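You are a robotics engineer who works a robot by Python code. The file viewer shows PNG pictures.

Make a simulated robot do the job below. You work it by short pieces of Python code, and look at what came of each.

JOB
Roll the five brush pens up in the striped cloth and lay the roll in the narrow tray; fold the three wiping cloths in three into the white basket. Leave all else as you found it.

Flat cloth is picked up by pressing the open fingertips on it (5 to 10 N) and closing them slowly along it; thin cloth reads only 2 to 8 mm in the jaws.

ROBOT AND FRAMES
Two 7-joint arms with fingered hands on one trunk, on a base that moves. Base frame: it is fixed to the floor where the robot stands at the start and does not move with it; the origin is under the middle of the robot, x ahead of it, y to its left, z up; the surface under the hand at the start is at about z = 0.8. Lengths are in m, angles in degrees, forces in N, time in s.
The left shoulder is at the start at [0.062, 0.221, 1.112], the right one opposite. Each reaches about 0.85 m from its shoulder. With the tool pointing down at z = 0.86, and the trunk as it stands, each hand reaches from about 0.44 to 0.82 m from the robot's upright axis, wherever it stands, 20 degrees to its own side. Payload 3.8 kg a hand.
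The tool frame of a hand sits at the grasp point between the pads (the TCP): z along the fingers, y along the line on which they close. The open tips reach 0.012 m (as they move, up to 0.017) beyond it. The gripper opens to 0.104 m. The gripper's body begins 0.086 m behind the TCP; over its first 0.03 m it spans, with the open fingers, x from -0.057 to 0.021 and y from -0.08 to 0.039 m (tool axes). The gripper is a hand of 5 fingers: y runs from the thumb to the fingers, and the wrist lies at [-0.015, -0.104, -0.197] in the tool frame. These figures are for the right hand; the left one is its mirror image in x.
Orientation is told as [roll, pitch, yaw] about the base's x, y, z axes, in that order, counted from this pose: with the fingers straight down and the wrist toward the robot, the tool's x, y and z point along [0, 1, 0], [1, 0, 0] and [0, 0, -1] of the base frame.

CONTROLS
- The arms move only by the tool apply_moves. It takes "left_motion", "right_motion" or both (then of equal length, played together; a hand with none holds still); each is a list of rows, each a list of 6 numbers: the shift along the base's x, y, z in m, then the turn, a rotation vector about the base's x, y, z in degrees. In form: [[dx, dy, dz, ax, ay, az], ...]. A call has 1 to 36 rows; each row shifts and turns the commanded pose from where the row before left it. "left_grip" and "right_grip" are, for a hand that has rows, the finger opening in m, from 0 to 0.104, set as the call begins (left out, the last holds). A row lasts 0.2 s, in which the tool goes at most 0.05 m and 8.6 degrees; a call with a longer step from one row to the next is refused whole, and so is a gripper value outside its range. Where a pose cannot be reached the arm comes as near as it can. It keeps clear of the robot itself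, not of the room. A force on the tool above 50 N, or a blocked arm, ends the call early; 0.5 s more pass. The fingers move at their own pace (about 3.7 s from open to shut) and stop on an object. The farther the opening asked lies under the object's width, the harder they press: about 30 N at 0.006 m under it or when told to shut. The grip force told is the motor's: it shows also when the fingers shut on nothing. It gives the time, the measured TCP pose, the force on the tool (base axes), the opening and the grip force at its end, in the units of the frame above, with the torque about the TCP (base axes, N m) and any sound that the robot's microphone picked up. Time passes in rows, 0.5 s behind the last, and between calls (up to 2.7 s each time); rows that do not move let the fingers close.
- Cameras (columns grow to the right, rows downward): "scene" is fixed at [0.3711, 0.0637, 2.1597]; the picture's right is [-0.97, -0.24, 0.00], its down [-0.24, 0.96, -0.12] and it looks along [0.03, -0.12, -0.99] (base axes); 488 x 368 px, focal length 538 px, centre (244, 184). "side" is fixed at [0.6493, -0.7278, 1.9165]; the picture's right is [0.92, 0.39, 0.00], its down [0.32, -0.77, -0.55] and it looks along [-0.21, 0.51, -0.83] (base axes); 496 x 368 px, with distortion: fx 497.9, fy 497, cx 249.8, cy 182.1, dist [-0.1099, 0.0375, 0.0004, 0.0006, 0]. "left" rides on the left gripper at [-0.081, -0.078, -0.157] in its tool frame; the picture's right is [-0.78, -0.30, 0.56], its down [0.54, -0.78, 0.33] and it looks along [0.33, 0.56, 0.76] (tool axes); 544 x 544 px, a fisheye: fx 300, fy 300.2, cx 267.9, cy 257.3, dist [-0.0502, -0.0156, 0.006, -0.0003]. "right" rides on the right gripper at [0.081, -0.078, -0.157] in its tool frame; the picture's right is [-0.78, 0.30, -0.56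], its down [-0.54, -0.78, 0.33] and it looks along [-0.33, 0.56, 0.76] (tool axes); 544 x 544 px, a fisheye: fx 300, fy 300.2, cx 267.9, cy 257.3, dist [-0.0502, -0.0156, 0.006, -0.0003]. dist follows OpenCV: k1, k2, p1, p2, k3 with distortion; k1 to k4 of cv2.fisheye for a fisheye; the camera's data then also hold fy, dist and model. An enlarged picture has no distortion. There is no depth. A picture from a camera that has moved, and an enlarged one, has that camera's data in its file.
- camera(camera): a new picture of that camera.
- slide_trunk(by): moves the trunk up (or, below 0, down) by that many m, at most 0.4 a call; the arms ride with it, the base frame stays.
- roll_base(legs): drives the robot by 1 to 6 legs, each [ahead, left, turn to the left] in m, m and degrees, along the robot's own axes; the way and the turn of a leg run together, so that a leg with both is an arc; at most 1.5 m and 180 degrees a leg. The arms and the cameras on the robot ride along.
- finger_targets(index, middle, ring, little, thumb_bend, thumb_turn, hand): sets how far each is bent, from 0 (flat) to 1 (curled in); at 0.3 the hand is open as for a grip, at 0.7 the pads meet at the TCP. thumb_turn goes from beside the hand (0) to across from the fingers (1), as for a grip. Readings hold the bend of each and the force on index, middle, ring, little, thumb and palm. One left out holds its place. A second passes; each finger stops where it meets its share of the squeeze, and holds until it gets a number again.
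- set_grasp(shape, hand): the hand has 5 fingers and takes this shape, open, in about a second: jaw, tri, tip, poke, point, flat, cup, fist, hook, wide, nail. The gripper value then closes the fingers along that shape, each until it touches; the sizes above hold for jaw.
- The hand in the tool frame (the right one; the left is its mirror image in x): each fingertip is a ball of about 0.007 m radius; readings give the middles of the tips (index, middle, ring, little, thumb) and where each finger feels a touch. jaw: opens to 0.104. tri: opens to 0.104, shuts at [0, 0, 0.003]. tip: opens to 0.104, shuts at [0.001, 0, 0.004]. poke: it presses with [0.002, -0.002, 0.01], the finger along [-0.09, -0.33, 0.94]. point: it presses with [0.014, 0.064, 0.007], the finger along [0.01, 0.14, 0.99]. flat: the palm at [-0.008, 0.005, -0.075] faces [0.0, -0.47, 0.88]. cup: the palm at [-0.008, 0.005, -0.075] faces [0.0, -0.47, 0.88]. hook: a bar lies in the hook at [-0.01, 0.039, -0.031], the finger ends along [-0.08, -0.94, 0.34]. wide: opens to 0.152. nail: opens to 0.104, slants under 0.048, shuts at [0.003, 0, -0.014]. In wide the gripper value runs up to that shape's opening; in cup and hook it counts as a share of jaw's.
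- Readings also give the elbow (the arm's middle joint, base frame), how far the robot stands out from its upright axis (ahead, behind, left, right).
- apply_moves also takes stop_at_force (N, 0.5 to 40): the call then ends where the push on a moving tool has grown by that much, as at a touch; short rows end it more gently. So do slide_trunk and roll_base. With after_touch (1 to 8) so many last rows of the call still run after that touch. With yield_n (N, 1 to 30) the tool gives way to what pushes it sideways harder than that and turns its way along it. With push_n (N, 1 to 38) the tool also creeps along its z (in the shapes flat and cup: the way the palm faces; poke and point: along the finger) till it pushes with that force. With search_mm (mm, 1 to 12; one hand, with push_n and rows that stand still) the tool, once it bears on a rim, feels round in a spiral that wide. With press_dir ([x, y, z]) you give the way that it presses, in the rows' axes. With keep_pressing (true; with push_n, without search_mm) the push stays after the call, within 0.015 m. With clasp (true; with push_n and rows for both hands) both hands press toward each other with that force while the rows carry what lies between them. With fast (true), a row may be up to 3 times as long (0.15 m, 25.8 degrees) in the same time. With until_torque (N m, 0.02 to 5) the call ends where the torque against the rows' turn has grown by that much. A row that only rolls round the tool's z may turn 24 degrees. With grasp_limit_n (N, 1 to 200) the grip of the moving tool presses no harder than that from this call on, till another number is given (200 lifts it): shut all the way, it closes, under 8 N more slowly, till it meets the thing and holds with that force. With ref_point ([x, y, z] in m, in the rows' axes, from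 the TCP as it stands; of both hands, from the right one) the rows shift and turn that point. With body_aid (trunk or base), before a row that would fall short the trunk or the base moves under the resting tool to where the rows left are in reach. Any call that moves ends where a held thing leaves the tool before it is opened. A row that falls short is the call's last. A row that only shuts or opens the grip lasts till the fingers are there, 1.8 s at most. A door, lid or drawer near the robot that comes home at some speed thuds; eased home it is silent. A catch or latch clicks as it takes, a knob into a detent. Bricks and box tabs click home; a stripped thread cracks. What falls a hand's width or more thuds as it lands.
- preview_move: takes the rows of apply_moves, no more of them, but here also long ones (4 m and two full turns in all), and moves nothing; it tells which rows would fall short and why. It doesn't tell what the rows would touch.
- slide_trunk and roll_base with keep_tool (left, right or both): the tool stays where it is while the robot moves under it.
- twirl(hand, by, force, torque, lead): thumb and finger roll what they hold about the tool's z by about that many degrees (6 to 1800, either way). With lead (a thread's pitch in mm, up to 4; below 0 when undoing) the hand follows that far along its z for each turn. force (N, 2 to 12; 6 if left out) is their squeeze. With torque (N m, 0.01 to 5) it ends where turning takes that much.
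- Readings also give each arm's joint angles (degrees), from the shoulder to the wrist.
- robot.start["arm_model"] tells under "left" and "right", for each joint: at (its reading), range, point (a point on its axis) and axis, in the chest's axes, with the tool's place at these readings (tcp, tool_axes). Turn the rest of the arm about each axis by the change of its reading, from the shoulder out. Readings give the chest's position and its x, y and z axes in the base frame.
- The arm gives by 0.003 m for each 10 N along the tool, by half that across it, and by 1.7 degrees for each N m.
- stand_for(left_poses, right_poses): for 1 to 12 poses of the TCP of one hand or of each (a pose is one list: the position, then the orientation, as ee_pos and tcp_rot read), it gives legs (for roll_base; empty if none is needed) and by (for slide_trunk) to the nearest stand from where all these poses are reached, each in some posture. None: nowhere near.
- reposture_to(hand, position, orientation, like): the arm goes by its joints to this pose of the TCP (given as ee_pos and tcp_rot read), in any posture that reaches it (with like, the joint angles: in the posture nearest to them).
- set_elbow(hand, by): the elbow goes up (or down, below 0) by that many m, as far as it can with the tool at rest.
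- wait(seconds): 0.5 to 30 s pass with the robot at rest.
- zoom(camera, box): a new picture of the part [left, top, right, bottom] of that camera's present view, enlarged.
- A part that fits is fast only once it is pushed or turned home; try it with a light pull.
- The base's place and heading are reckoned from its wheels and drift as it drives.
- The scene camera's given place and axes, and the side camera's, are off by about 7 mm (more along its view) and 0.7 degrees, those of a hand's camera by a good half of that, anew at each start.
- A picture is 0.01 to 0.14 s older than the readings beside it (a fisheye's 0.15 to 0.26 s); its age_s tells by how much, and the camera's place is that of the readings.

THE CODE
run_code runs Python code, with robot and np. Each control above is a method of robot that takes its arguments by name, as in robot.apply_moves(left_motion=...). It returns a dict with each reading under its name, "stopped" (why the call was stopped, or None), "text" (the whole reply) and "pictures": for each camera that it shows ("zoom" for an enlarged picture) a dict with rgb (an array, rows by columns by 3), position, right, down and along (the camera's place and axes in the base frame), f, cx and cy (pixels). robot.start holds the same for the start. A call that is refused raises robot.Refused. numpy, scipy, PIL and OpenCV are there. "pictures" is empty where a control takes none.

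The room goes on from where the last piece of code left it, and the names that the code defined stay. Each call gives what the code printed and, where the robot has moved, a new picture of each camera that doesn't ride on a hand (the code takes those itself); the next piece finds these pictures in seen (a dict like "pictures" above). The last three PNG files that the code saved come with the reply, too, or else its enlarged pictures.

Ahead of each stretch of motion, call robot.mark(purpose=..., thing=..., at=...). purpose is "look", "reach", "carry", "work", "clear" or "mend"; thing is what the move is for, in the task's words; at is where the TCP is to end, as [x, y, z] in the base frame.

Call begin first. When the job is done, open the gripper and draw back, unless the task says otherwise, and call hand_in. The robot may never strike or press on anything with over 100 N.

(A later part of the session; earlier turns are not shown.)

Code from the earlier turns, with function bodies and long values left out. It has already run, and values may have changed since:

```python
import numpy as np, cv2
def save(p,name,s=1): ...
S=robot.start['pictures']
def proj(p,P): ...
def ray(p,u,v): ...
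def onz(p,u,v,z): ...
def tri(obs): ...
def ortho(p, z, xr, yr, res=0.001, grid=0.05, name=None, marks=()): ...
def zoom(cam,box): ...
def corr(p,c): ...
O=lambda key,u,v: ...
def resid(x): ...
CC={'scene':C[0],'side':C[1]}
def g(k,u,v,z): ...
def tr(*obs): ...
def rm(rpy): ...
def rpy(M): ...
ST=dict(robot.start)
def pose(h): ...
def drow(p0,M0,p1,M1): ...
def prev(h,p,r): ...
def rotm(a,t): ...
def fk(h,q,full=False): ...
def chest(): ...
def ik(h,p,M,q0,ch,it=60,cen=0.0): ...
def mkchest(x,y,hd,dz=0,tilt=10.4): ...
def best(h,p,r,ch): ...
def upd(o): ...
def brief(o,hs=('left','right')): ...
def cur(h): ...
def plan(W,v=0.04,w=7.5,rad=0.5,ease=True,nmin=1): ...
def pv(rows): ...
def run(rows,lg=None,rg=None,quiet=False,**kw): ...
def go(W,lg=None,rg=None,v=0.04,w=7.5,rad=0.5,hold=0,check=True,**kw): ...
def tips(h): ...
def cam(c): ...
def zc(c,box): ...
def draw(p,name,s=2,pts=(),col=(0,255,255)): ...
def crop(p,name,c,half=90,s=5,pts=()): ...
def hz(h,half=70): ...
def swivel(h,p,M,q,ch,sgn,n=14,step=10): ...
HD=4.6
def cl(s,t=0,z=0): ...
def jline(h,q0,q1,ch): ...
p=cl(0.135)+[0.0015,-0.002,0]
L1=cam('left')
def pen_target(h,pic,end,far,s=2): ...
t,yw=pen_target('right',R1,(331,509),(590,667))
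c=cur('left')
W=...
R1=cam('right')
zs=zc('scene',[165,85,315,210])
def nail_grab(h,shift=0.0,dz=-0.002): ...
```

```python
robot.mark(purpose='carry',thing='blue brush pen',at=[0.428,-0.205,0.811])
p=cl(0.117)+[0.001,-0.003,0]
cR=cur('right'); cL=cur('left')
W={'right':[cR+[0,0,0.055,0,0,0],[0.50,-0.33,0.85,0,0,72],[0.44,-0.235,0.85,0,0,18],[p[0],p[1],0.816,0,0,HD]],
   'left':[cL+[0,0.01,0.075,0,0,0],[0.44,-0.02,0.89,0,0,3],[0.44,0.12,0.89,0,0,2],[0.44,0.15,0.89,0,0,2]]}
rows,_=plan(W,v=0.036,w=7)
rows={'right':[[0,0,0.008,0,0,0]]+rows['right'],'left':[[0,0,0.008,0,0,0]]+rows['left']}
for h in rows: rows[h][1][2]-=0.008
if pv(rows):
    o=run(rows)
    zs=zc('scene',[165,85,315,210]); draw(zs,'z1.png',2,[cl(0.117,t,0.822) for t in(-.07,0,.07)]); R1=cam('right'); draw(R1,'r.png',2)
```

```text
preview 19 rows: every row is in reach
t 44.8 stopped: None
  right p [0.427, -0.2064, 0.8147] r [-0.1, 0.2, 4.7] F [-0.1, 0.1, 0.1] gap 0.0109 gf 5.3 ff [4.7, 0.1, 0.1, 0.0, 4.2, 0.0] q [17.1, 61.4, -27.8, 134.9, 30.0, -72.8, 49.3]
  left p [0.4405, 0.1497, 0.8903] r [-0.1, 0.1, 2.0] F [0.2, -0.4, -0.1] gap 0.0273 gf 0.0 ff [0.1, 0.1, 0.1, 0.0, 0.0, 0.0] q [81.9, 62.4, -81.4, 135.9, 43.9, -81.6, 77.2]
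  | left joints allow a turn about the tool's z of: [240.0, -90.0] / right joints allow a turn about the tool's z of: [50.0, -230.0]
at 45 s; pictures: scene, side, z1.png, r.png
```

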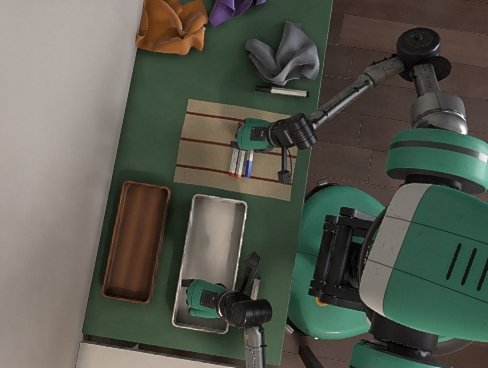

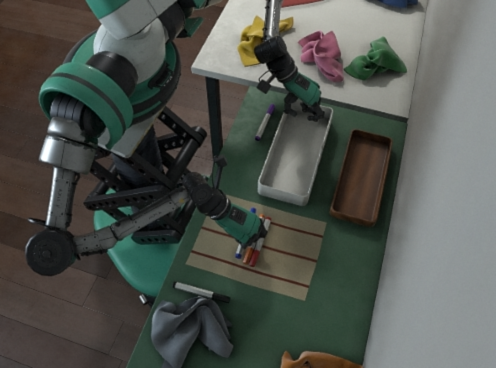

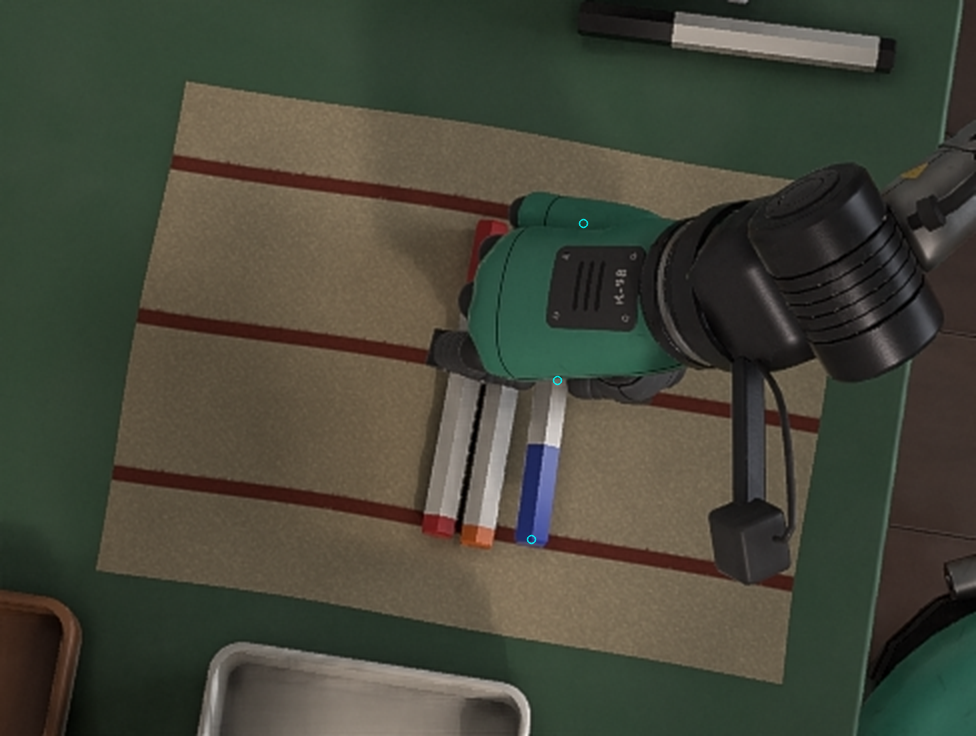

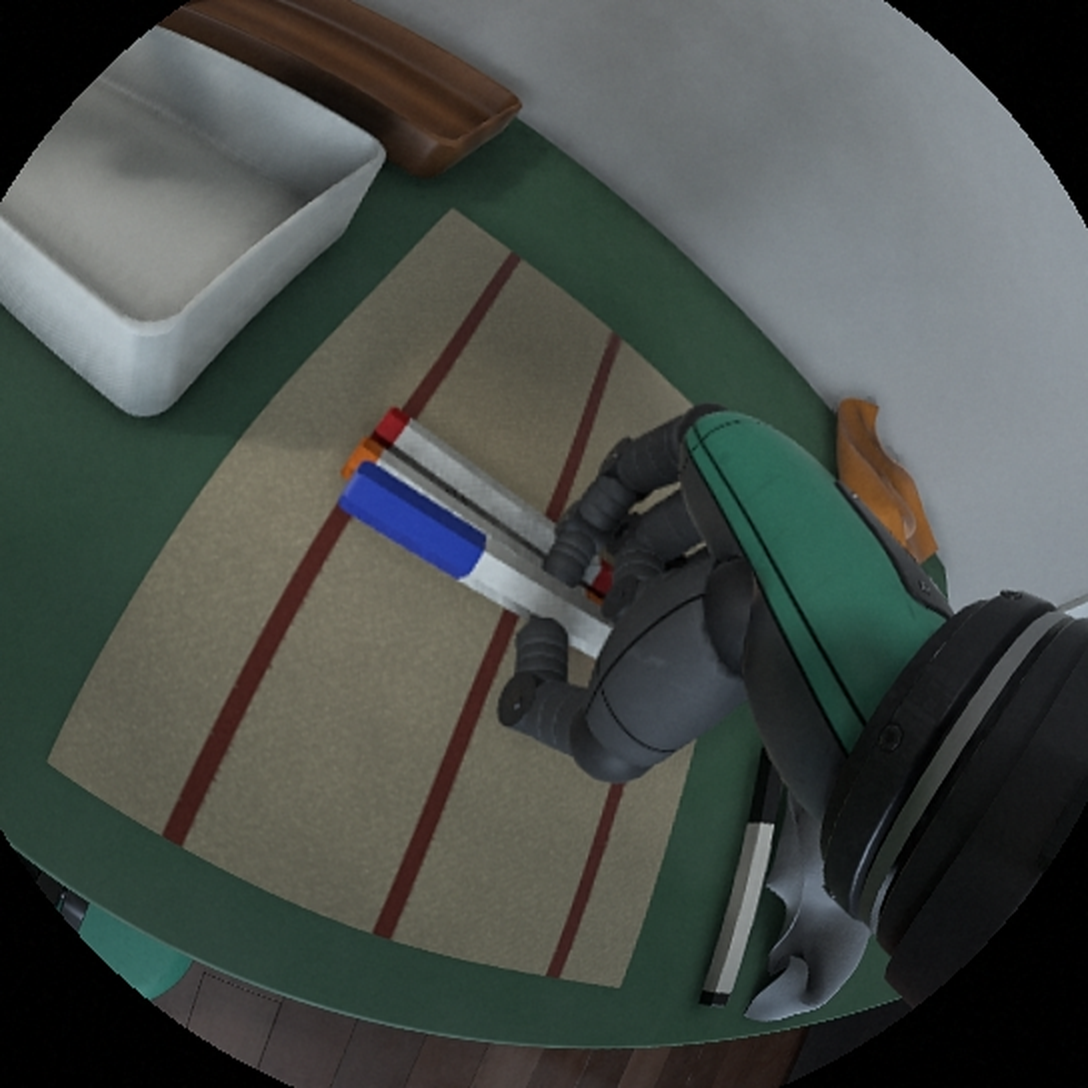

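```python
o=run({'right':[[0.0035,0.002,-0.0035,0,0,-3]]})
robot.mark(purpose='clear',thing='blue brush pen',at=[0.43,-0.205,0.92])
o=run({'right':[[0]*6]*2},rg=0.028)
o=upd(robot.slide_trunk(by=0.11,keep_tool='left')); brief(o); print(ST['chest position'],ST['chest axes'],ST['trunk travel left (down, up)'],ST['stands out'])
zs=zc('scene',[165,45,335,210]); draw(zs,'z1.png',2); R1=cam('right'); draw(R1,'r.png',2);
for h,p,r in [('left',[0.333,0.17,0.793],[0,0,2]),('right',[0.375,-0.376,0.793],[0,0,97]),('left',[0.45,-0.2,0.81],[0,0,5])]:
    print(h,prev(h,p,r)['text'].split('\n')[0])
```

```text
t 45.5 stopped: None
  right p [0.4308, -0.2041, 0.8112] r [-0.1, 0.3, 1.7] F [-0.3, -0.2, -0.2] gap 0.0109 gf 5.0 ff [4.7, 0.0, 0.0, 0.0, 4.2, 0.0] q [18.1, 58.8, -29.1, 134.1, 27.2, -75.5, 51.4]
  | right joints allow a turn about the tool's z of: [50.0, -230.0]
t 47.2 stopped: None
  right p [0.4305, -0.2043, 0.811] r [-0.1, 0.3, 1.8] F [-0.1, -0.3, 0.0] gap 0.0269 gf 0.1 ff [0.0, 0.1, 0.0, 0.0, 0.0, 0.0] q [18.1, 58.8, -29.1, 134.1, 27.2, -75.5, 51.4]
  | right joints allow a turn about the tool's z of: [50.0, -230.0]
t 49.5 stopped: None
  left p [0.44, 0.1501, 0.8891] r [-0.2, 0.1, 2.0] F [0.4, 0.0, -0.1] gap 0.0273 gf 0.1 ff [0.1, 0.0, 0.1, 0.1, 0.0, 0.0] q [69.0, 56.4, -93.7, 121.9, 28.3, -68.3, 82.2]
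  right p [0.4314, -0.2045, 0.9208] r [0.1, 0.1, 1.8] F [-0.4, -0.2, -0.1] gap 0.0269 gf 0.0 ff [0.1, 0.1, 0.0, 0.0, 0.0, 0.0] q [11.3, 48.2, -24.3, 127.5, 25.1, -77.6, 41.6]
[-0.0149, 0.0002, 1.2487] [[0.9987, 0.0, -0.0509], [0.0, 1.0, 0.0], [0.0509, 0.0, 0.9987]] [-0.321, 0.136] [0.5, 0.32, 0.51, 0.51]
left every row is in reach
right every row is in reach
left left hand would fall short: row 1 (row 1: the arm would meet the other arm; short by 0.035 m and 0.0 degrees; the last pose is in reach with the trunk moved by -0.2 m; with body_aid the robot looks for a place from which the rows are in reach)
at 50 s; pictures: scene, side, z1.png, r.png
```

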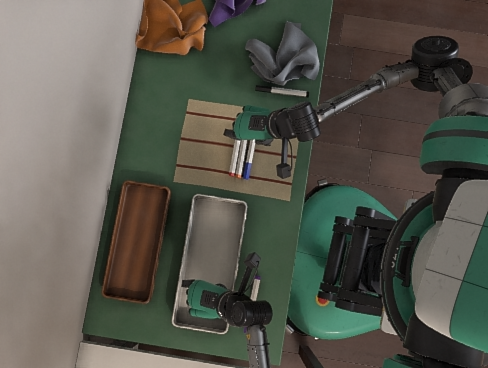

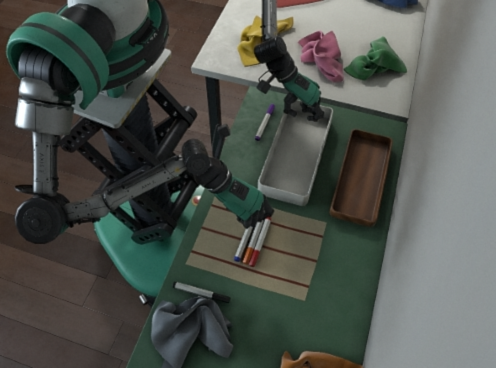

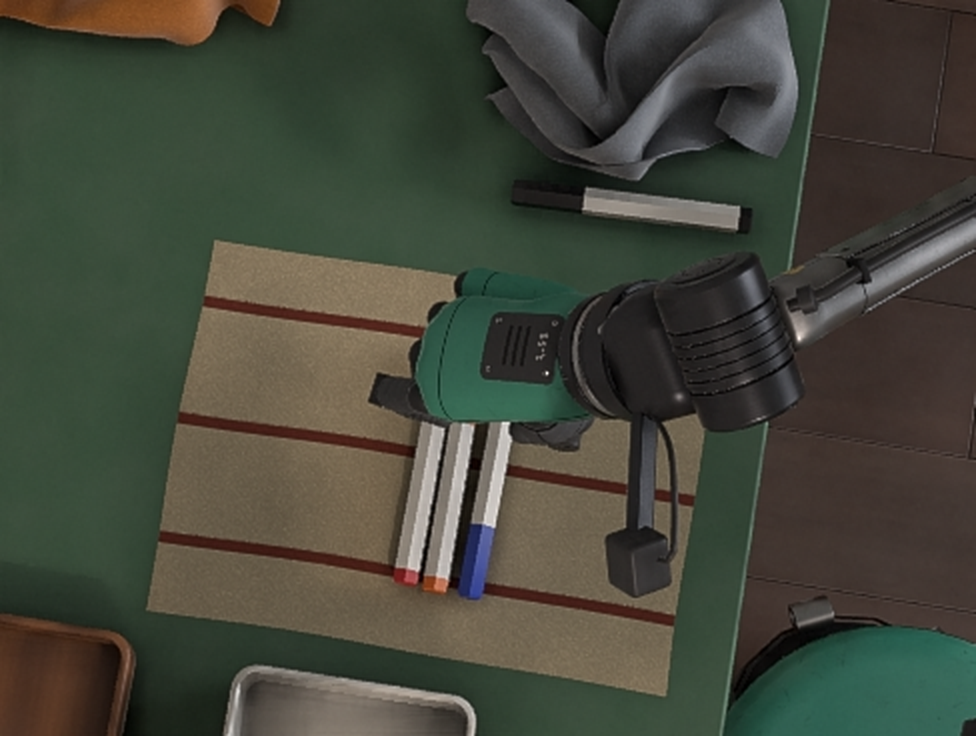

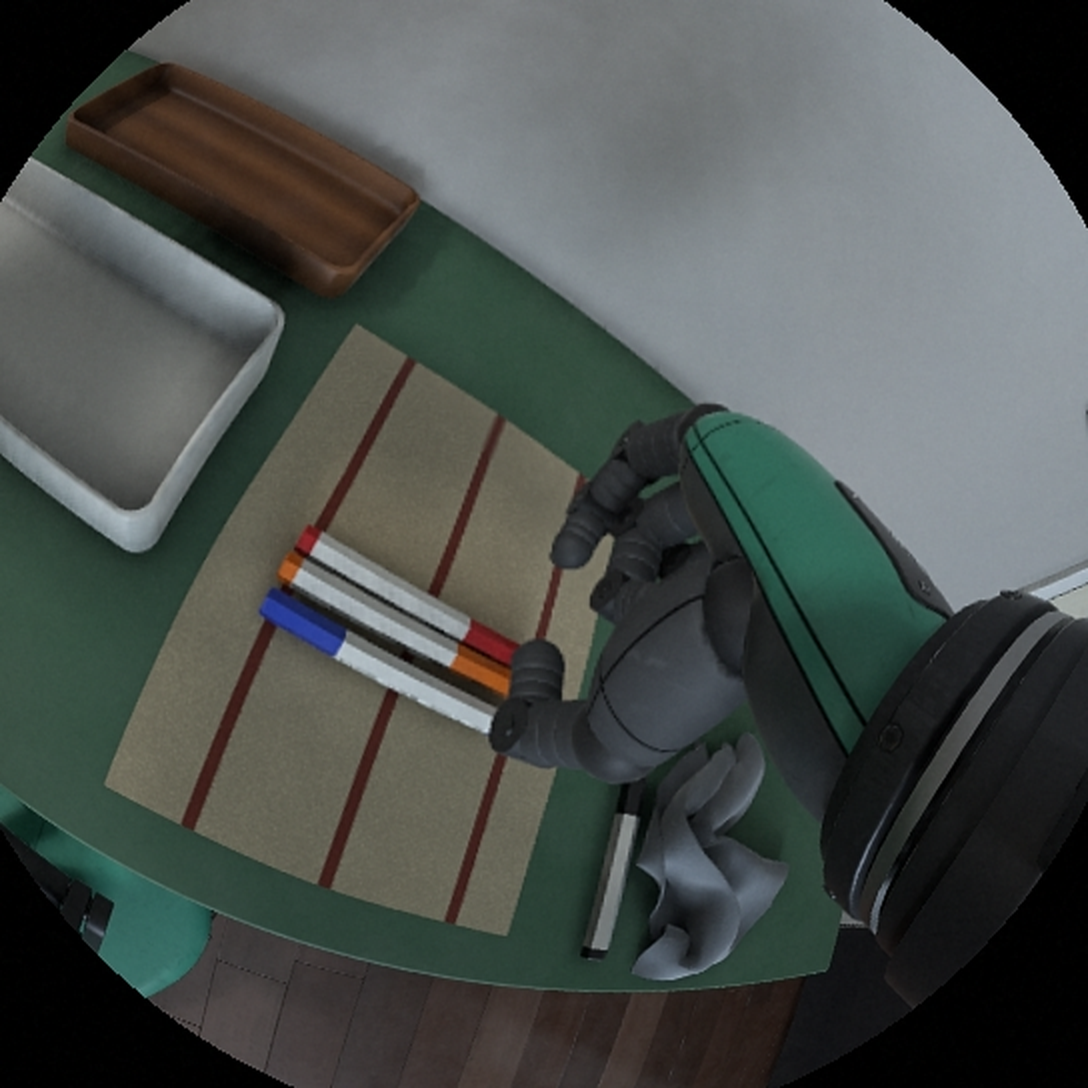

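```python
L1=cam('left'); draw(L1,'l.png',2)
c=proj(corr(S['side'],CC['side']),pose('right')[0]); print(c)
zd=zc('side',[c[0]-45,c[1]-45,c[0]+45,c[1]+25]); draw(zd,'z2.png',2,list(tips('right')))
c=proj(corr(S['scene'],CC['scene']),pose('right')[0]); print(c)
zs=zc('scene',[c[0]-45,c[1]-35,c[0]+45,c[1]+35]); draw(zs,'z1.png',2,list(tips('right')));
print(g('sc2',862,540,0.85),g('sc2',845,640,0.85),g('sc2',950,620,0.805))
```

```text
[246.843  215.7295]
[250.3305 140.2029]
[0.3863 0.1357 0.85  ] [0.3825 0.1867 0.85  ] [0.3312 0.1674 0.805 ]
at 50 s; pictures: l.png, z2.png, z1.png
```

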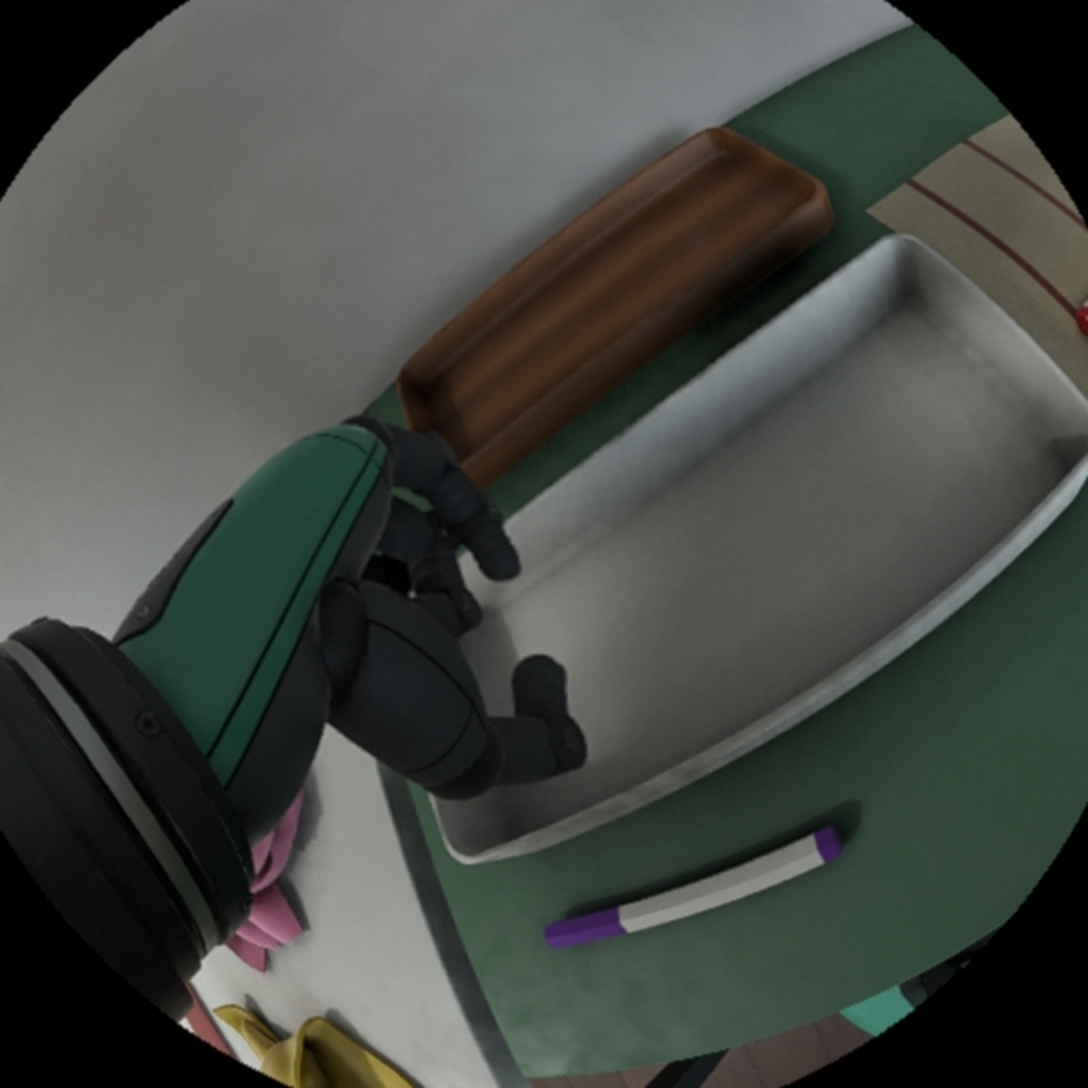

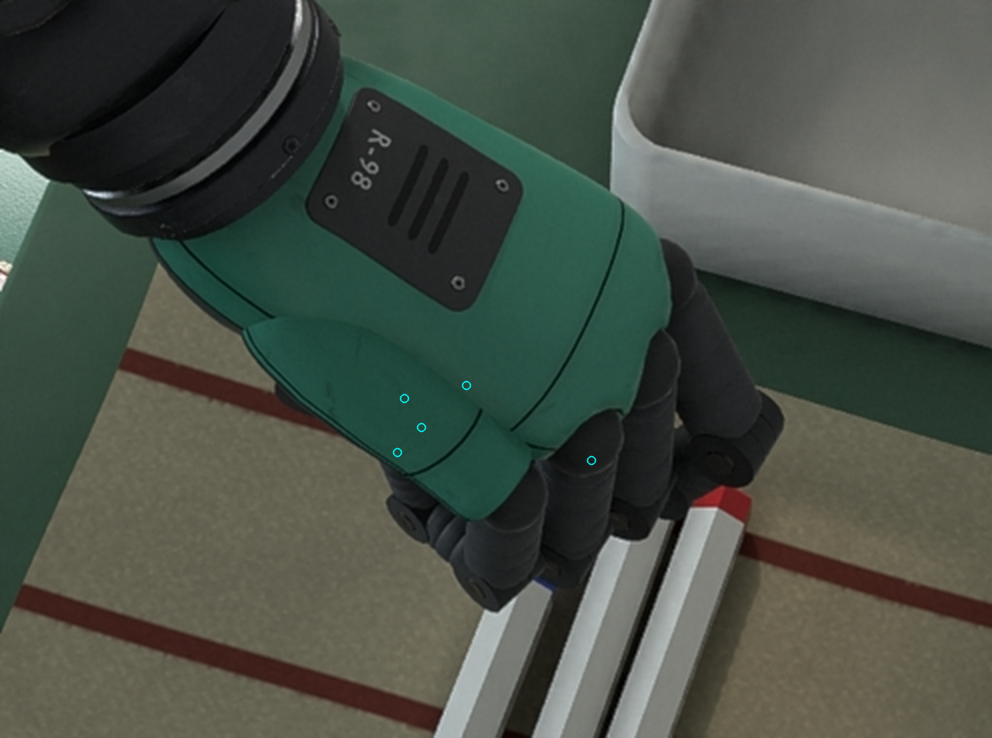

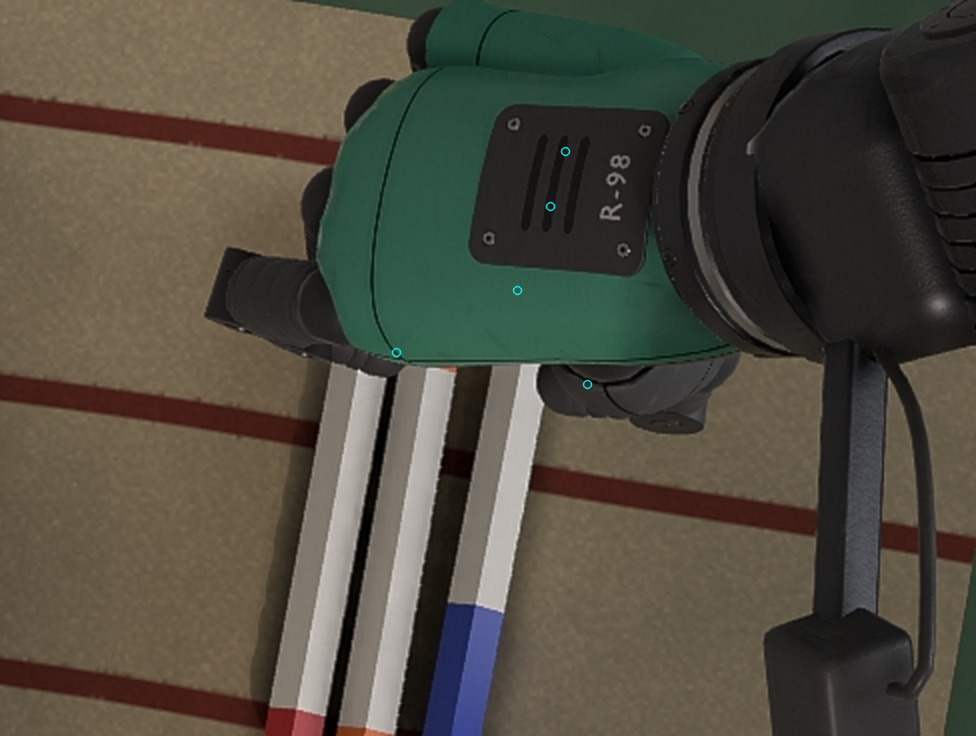

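```python
robot.mark(purpose='reach',thing='purple and black brush pens',at=[0.31,0.168,0.815])
a,b=onz(L1,548/2,937/2,0.808),onz(L1,838/2,843/2,0.808); print(a,b,(a+b)/2)
W={'left':[[0.33,0.166,0.89,0,0,2],[0.309,0.168,0.84,0,0,2.4]],
   'right':[[0.385,-0.35,0.915,0,0,85],[0.378,-0.365,0.865,0,0,97]]}
o=go(W,lg=0.056,v=0.04,w=7.5); print(ST['left_fingertips'])
L1=cam('left');R1=cam('right'); draw(L1,'l.png',2,list(tips('left'))); draw(R1,'r.png',2,list(tips('right')));
```

```text
[0.328 0.24  0.808] [0.3307 0.1007 0.808 ] [0.3293 0.1703 0.808 ]
preview 14 rows: every row is in reach
t 52.8 stopped: None
  left p [0.3089, 0.1671, 0.8415] r [0.2, 0.0, 2.6] F [0.2, 0.1, -0.1] gap 0.0558 gf 0.1 ff [0.0, 0.0, 0.1, 0.1, 0.0, 0.0] q [56.3, 66.4, -102.9, 138.3, 4.9, -72.8, 95.6]
  right p [0.3781, -0.3654, 0.8653] r [-0.3, 0.2, 96.9] F [-0.1, 0.0, -0.2] gap 0.0273 gf 0.1 ff [0.1, 0.1, 0.1, 0.0, 0.0, 0.1] q [14.1, 63.3, -19.0, 87.9, 100.9, -84.4, -94.5]
  | left joints allow a turn about the tool's z of: [60.0, -80.0] / right joints allow a turn about the tool's z of: [180.0, -100.0]
[[0.0001, 0.035, -0.0075], [0.008, -0.0035, -0.0478], [0.0251, -0.0071, -0.0564], [0.0353, -0.0077, -0.0617], [0.0007, -0.036, -0.0091]]
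at 53 s; pictures: scene, side, l.png, r.png
```

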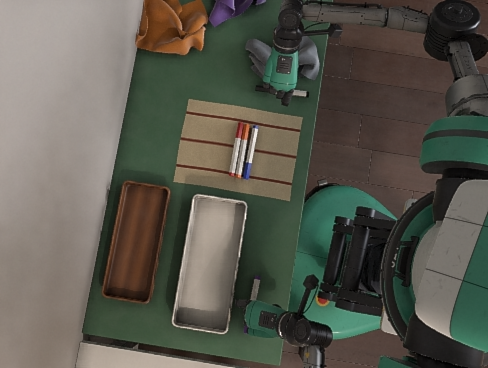

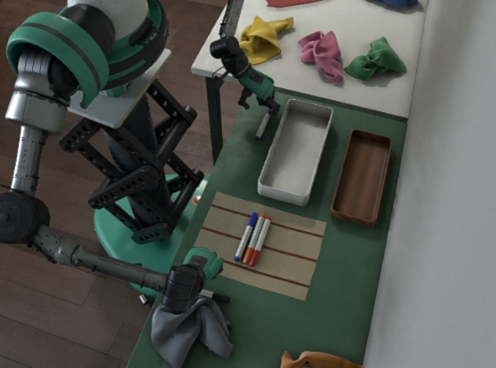

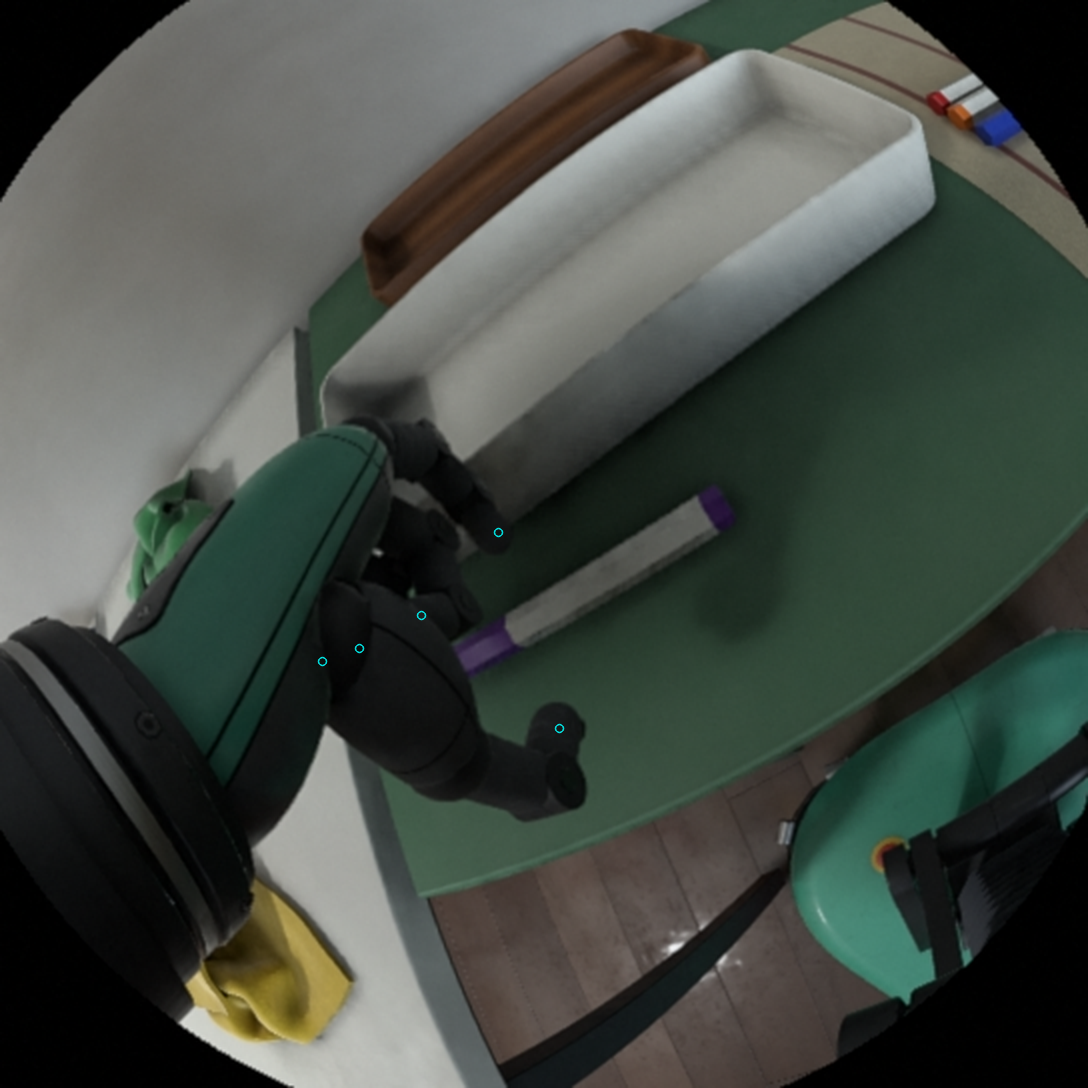

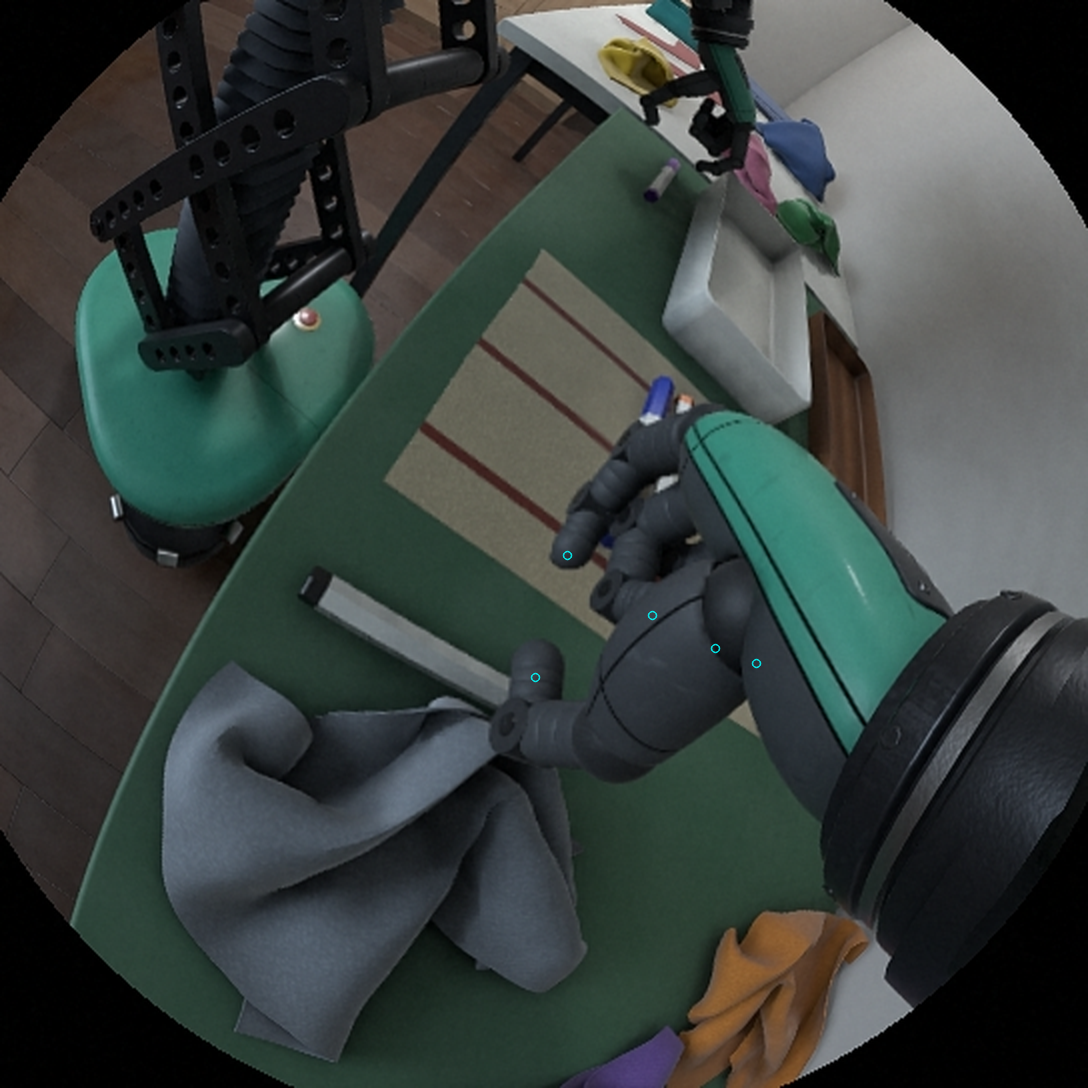

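```python
tl,yl=pen_target('left',L1,(728,504),(513,634)); print(tl,yl)
tr_,yr=pen_target('right',R1,(308,583),(490,686)); print(tr_,yr)
print('basket wall',onz(L1,600/2,458/2,0.801),onz(L1,520/2,515/2,0.801),onz(L1,540/2,400/2,0.851),onz(L1,475/2,453/2,0.851))
print('grey edge',[onz(R1,u/2,v/2,z) for u,v,z in[(430,706,0.83),(380,712,0.815),(315,716,0.805)]])
```

```text
[0.3305 0.1724] 1.748628808427759
[ 0.3868 -0.3682] 97.4248759956623
basket wall [0.3826 0.1396 0.801 ] [0.3801 0.1836 0.801 ] [0.3813 0.1369 0.851 ] [0.3784 0.1683 0.851 ]
grey edge [array([ 0.3731, -0.3973,  0.83  ]), array([ 0.3629, -0.4059,  0.815 ]), array([ 0.3453, -0.4195,  0.805 ])]
at 53 s; pictures: none, as the robot has not moved
```

```python
W={'left':[[0.311,0.1715,0.815,0,0,2],[0.311,0.1715,0.8035,0,0,2],[0.292,0.171,0.8035,0,0,2]],
   'right':[[0.369,-0.3705,0.83,0,0,97.4],[0.369,-0.3715,0.808,0,0,97.4],[0.369,-0.3715,0.799,0,0,97.4]]}
o=go(W,v=0.012,rad=[0.5,0.1])
L1=hz('left',100);R1=hz('right',100); draw(L1,'l.png',1.5,list(tips('left'))); draw(R1,'r.png',1.5,list(tips('right')));
```

```text
preview 8 rows: every row is in reach
t 54.9 stopped: None
  left p [0.2917, 0.1715, 0.8031] r [0.1, -0.1, 2.1] F [0.2, 0.2, -0.2] gap 0.0558 gf 0.0 ff [0.0, 0.0, 0.0, 0.0, 0.0, 0.0] q [50.7, 65.2, -105.0, 134.2, -2.9, -70.0, 98.9]
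  right p [0.3685, -0.3715, 0.7989] r [0.1, -0.1, 97.3] F [-0.2, -0.1, 0.3] gap 0.0273 gf 0.1 ff [0.0, 0.1, 0.0, 0.0, 0.1, 0.0] q [13.3, 57.7, -22.2, 79.5, 97.1, -81.8, -102.1]
  | left joints allow a turn about the tool's z of: [70.0, -90.0] / right joints allow a turn about the tool's z of: [60.0, -100.0]
at 55 s; pictures: scene, side, l.png, r.png
```

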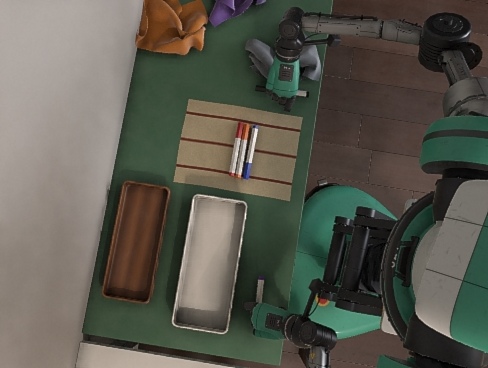

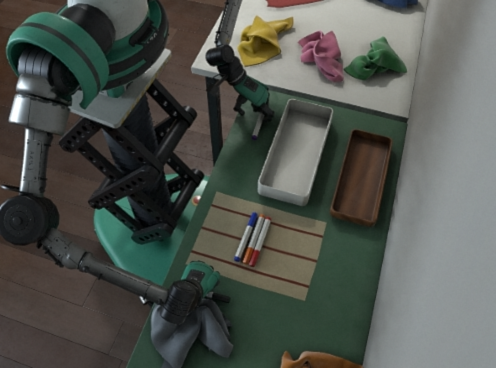

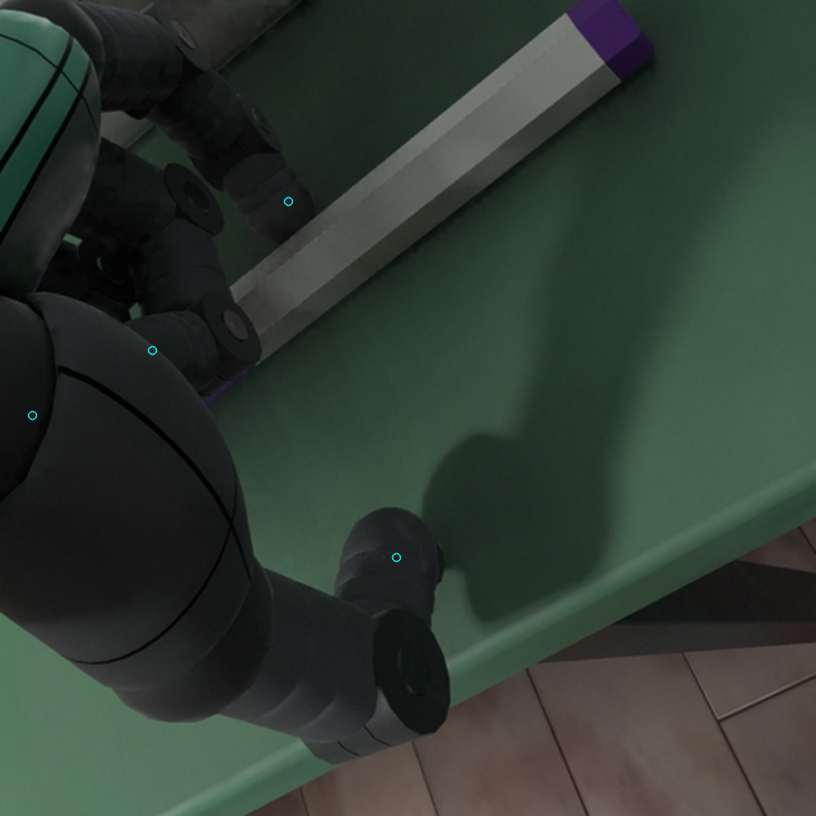

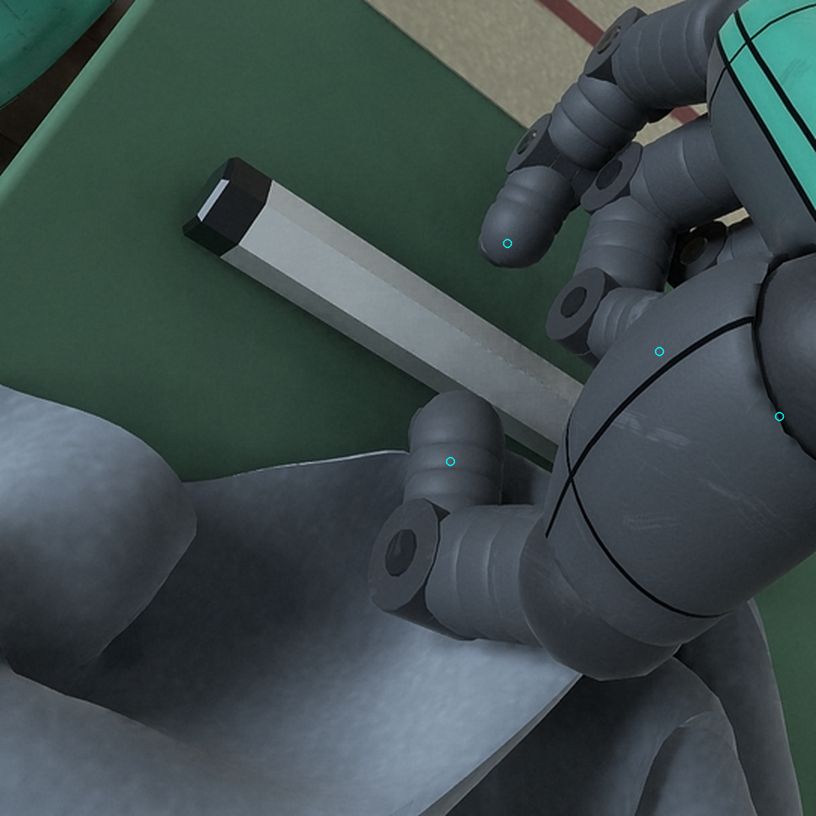

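```python
tl,yl=pen_target('left',L1,(634,23),(250,323),s=1.5); print(tl,yl)
cL=cur('left'); cR=cur('right')
W={'left':[[tl[0]-0.002,tl[1],0.801,0,0,yl],[tl[0]-0.002,tl[1],0.797,0,0,yl]],'right':[cR+[0,-0.0015,-0.002,0,0,0],cR+[0,-0.002,-0.005,0,0,0]]}
rows,_=plan(W,v=0.008,w=3)
o=run(rows,lg=0.028)
o=run({'left':[[0]*6]*5,'right':[[0]*6]*5},push_n=3)
if min(ST['left_ft_force'][2],ST['right_ft_force'][2])<1.5: o=run({'left':[[0]*6]*4,'right':[[0]*6]*4},push_n=3)
L1=hz('left',100);R1=hz('right',100); draw(L1,'l.png',1.5,list(tips('left'))); draw(R1,'r.png',1.5,list(tips('right')));
```

```text
[0.3136 0.1715] 7.2495722950674
t 56.3 stopped: None
  left p [0.3122, 0.1717, 0.7968] r [0.1, 0.0, 6.8] F [0.3, 0.1, -0.4] gap 0.0293 gf 0.1 ff [0.0, 0.0, 0.1, 0.1, 0.0, 0.1] q [52.0, 61.6, -104.1, 130.3, 0.5, -72.1, 101.9]
  right p [0.3692, -0.3738, 0.7942] r [0.1, -0.1, 97.3] F [-0.1, -0.1, 0.4] gap 0.0273 gf 0.1 ff [0.1, 0.0, 0.0, 0.0, 0.0, 0.0] q [13.7, 57.0, -22.6, 78.0, 96.6, -81.8, -103.1]
  | left joints allow a turn about the tool's z of: [70.0, -90.0] / right joints allow a turn about the tool's z of: [60.0, -100.0]
t 57.8 stopped: None
  left p [0.313, 0.1715, 0.793] r [0.1, -0.1, 6.8] F [0.6, 1.1, 3.3] gap 0.0281 gf 0.1 ff [3.5, 0.0, 0.1, 0.0, 0.0, 0.1] q [51.6, 61.2, -104.1, 129.5, -0.1, -71.7, 102.2]
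  right p [0.3681, -0.3733, 0.7912] r [0.1, 0.0, 97.3] F [0.1, 0.0, 2.1] gap 0.0285 gf 0.1 ff [0.8, 0.0, 0.0, 0.1, 0.1, 0.0] q [13.6, 56.8, -22.7, 77.7, 96.5, -81.6, -103.3]
  | left joints allow a turn about the tool's z of: [70.0, -90.0] / right joints allow a turn about the tool's z of: [60.0, -100.0]
at 58 s; pictures: scene, side, l.png, r.png
```

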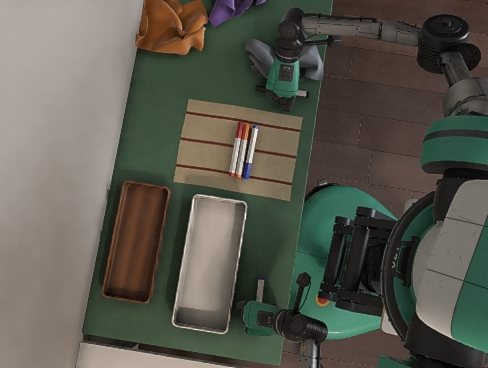

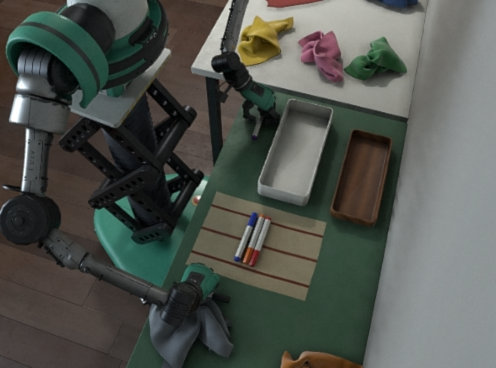

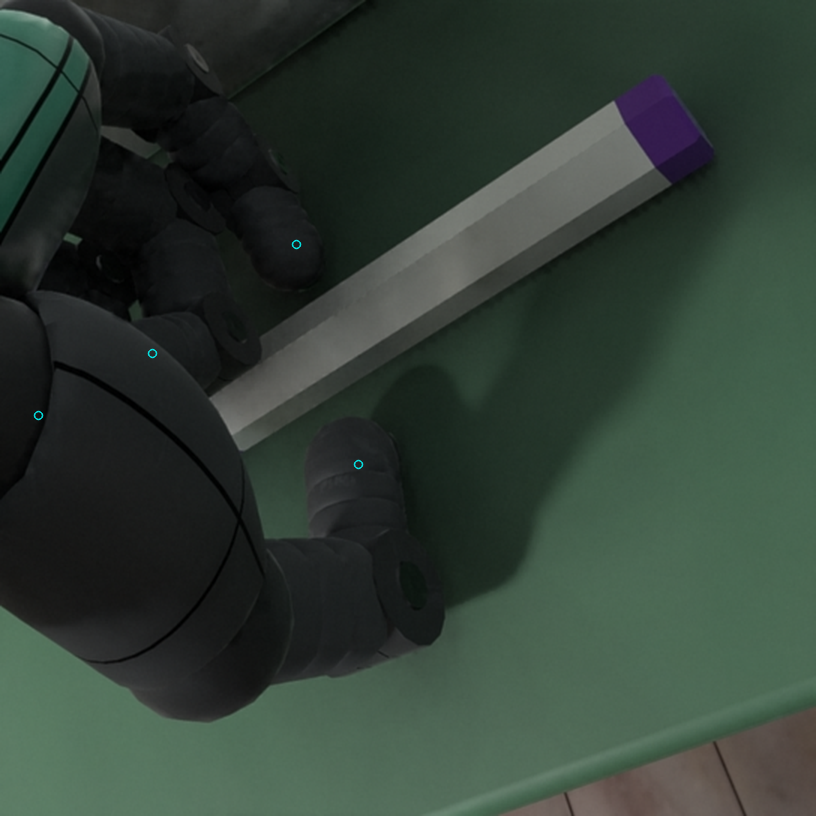

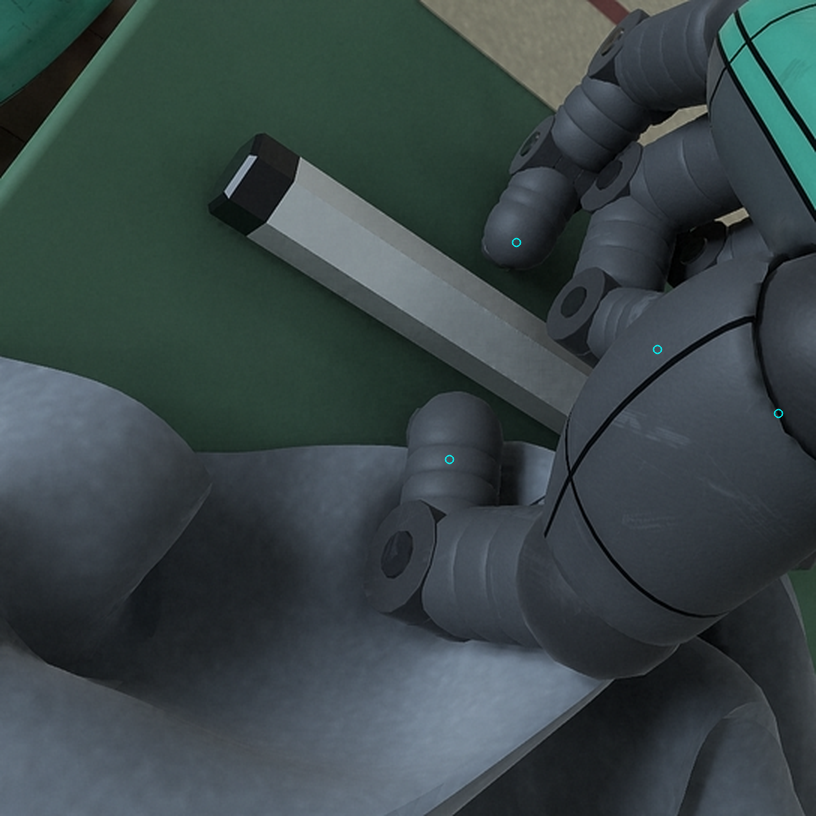

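```python
o=run({'left':[[0]*6]*5,'right':[[0]*6]*5},lg=0.0,rg=0.0,push_n=3,grasp_limit_n=5)
robot.mark(purpose='carry',thing='black brush pen',at=[0.457,-0.18,0.81])
o=run({'left':[[0,0,0.008,0,0,0]]*3,'right':[[0,0,0.008,0,0,0],[0,0.003,0.008,0,0,0],[0,0.006,0.008,0,0,0]]})
L1=hz('left',100);R1=hz('right',100); draw(L1,'l.png',1.5,list(tips('left'))); draw(R1,'r.png',1.5,list(tips('right')));
zs=zc('scene',[205,105,285,195]); draw(zs,'z1.png',2,[cl(s,t,0.81) for t in(-.07,0.07) for s in (0.12,0.14,0.16)]);
```

```text
t 60.5 stopped: None
  left p [0.3122, 0.1708, 0.7931] r [0.1, -0.1, 6.8] F [0.3, 0.3, 3.6] gap 0.0121 gf 5.1 ff [6.7, 0.0, 0.0, 0.0, 5.5, 0.0] q [51.5, 61.2, -104.1, 129.5, -0.1, -71.8, 102.2]
  right p [0.3683, -0.3736, 0.7912] r [0.1, -0.1, 97.3] F [-0.3, -0.4, 3.3] gap 0.0101 gf 5.0 ff [8.1, 0.0, 0.0, 0.1, 6.8, 0.0] q [13.7, 56.7, -22.7, 77.6, 96.4, -81.7, -103.4]
  | left joints allow a turn about the tool's z of: [70.0, -90.0] / right joints allow a turn about the tool's z of: [60.0, -100.0]
t 61.6 stopped: None
  left p [0.3118, 0.1716, 0.8159] r [0.1, 0.0, 6.8] F [0.3, 0.1, -0.4] gap 0.0113 gf 4.9 ff [4.2, 0.1, 0.0, 0.1, 4.0, 0.1] q [52.8, 63.4, -102.6, 133.5, 2.4, -73.6, 100.2]
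  right p [0.3688, -0.3649, 0.8142] r [0.1, 0.1, 97.2] F [-0.3, -0.5, -0.2] gap 0.0097 gf 4.8 ff [5.3, 0.0, 0.0, 0.0, 4.9, 0.1] q [12.5, 59.0, -21.2, 82.8, 97.5, -81.9, -99.5]
  | left joints allow a turn about the tool's z of: [60.0, -80.0] / right joints allow a turn about the tool's z of: [60.0, -100.0]
at 62 s; pictures: scene, side, l.png, r.png, z1.png
```

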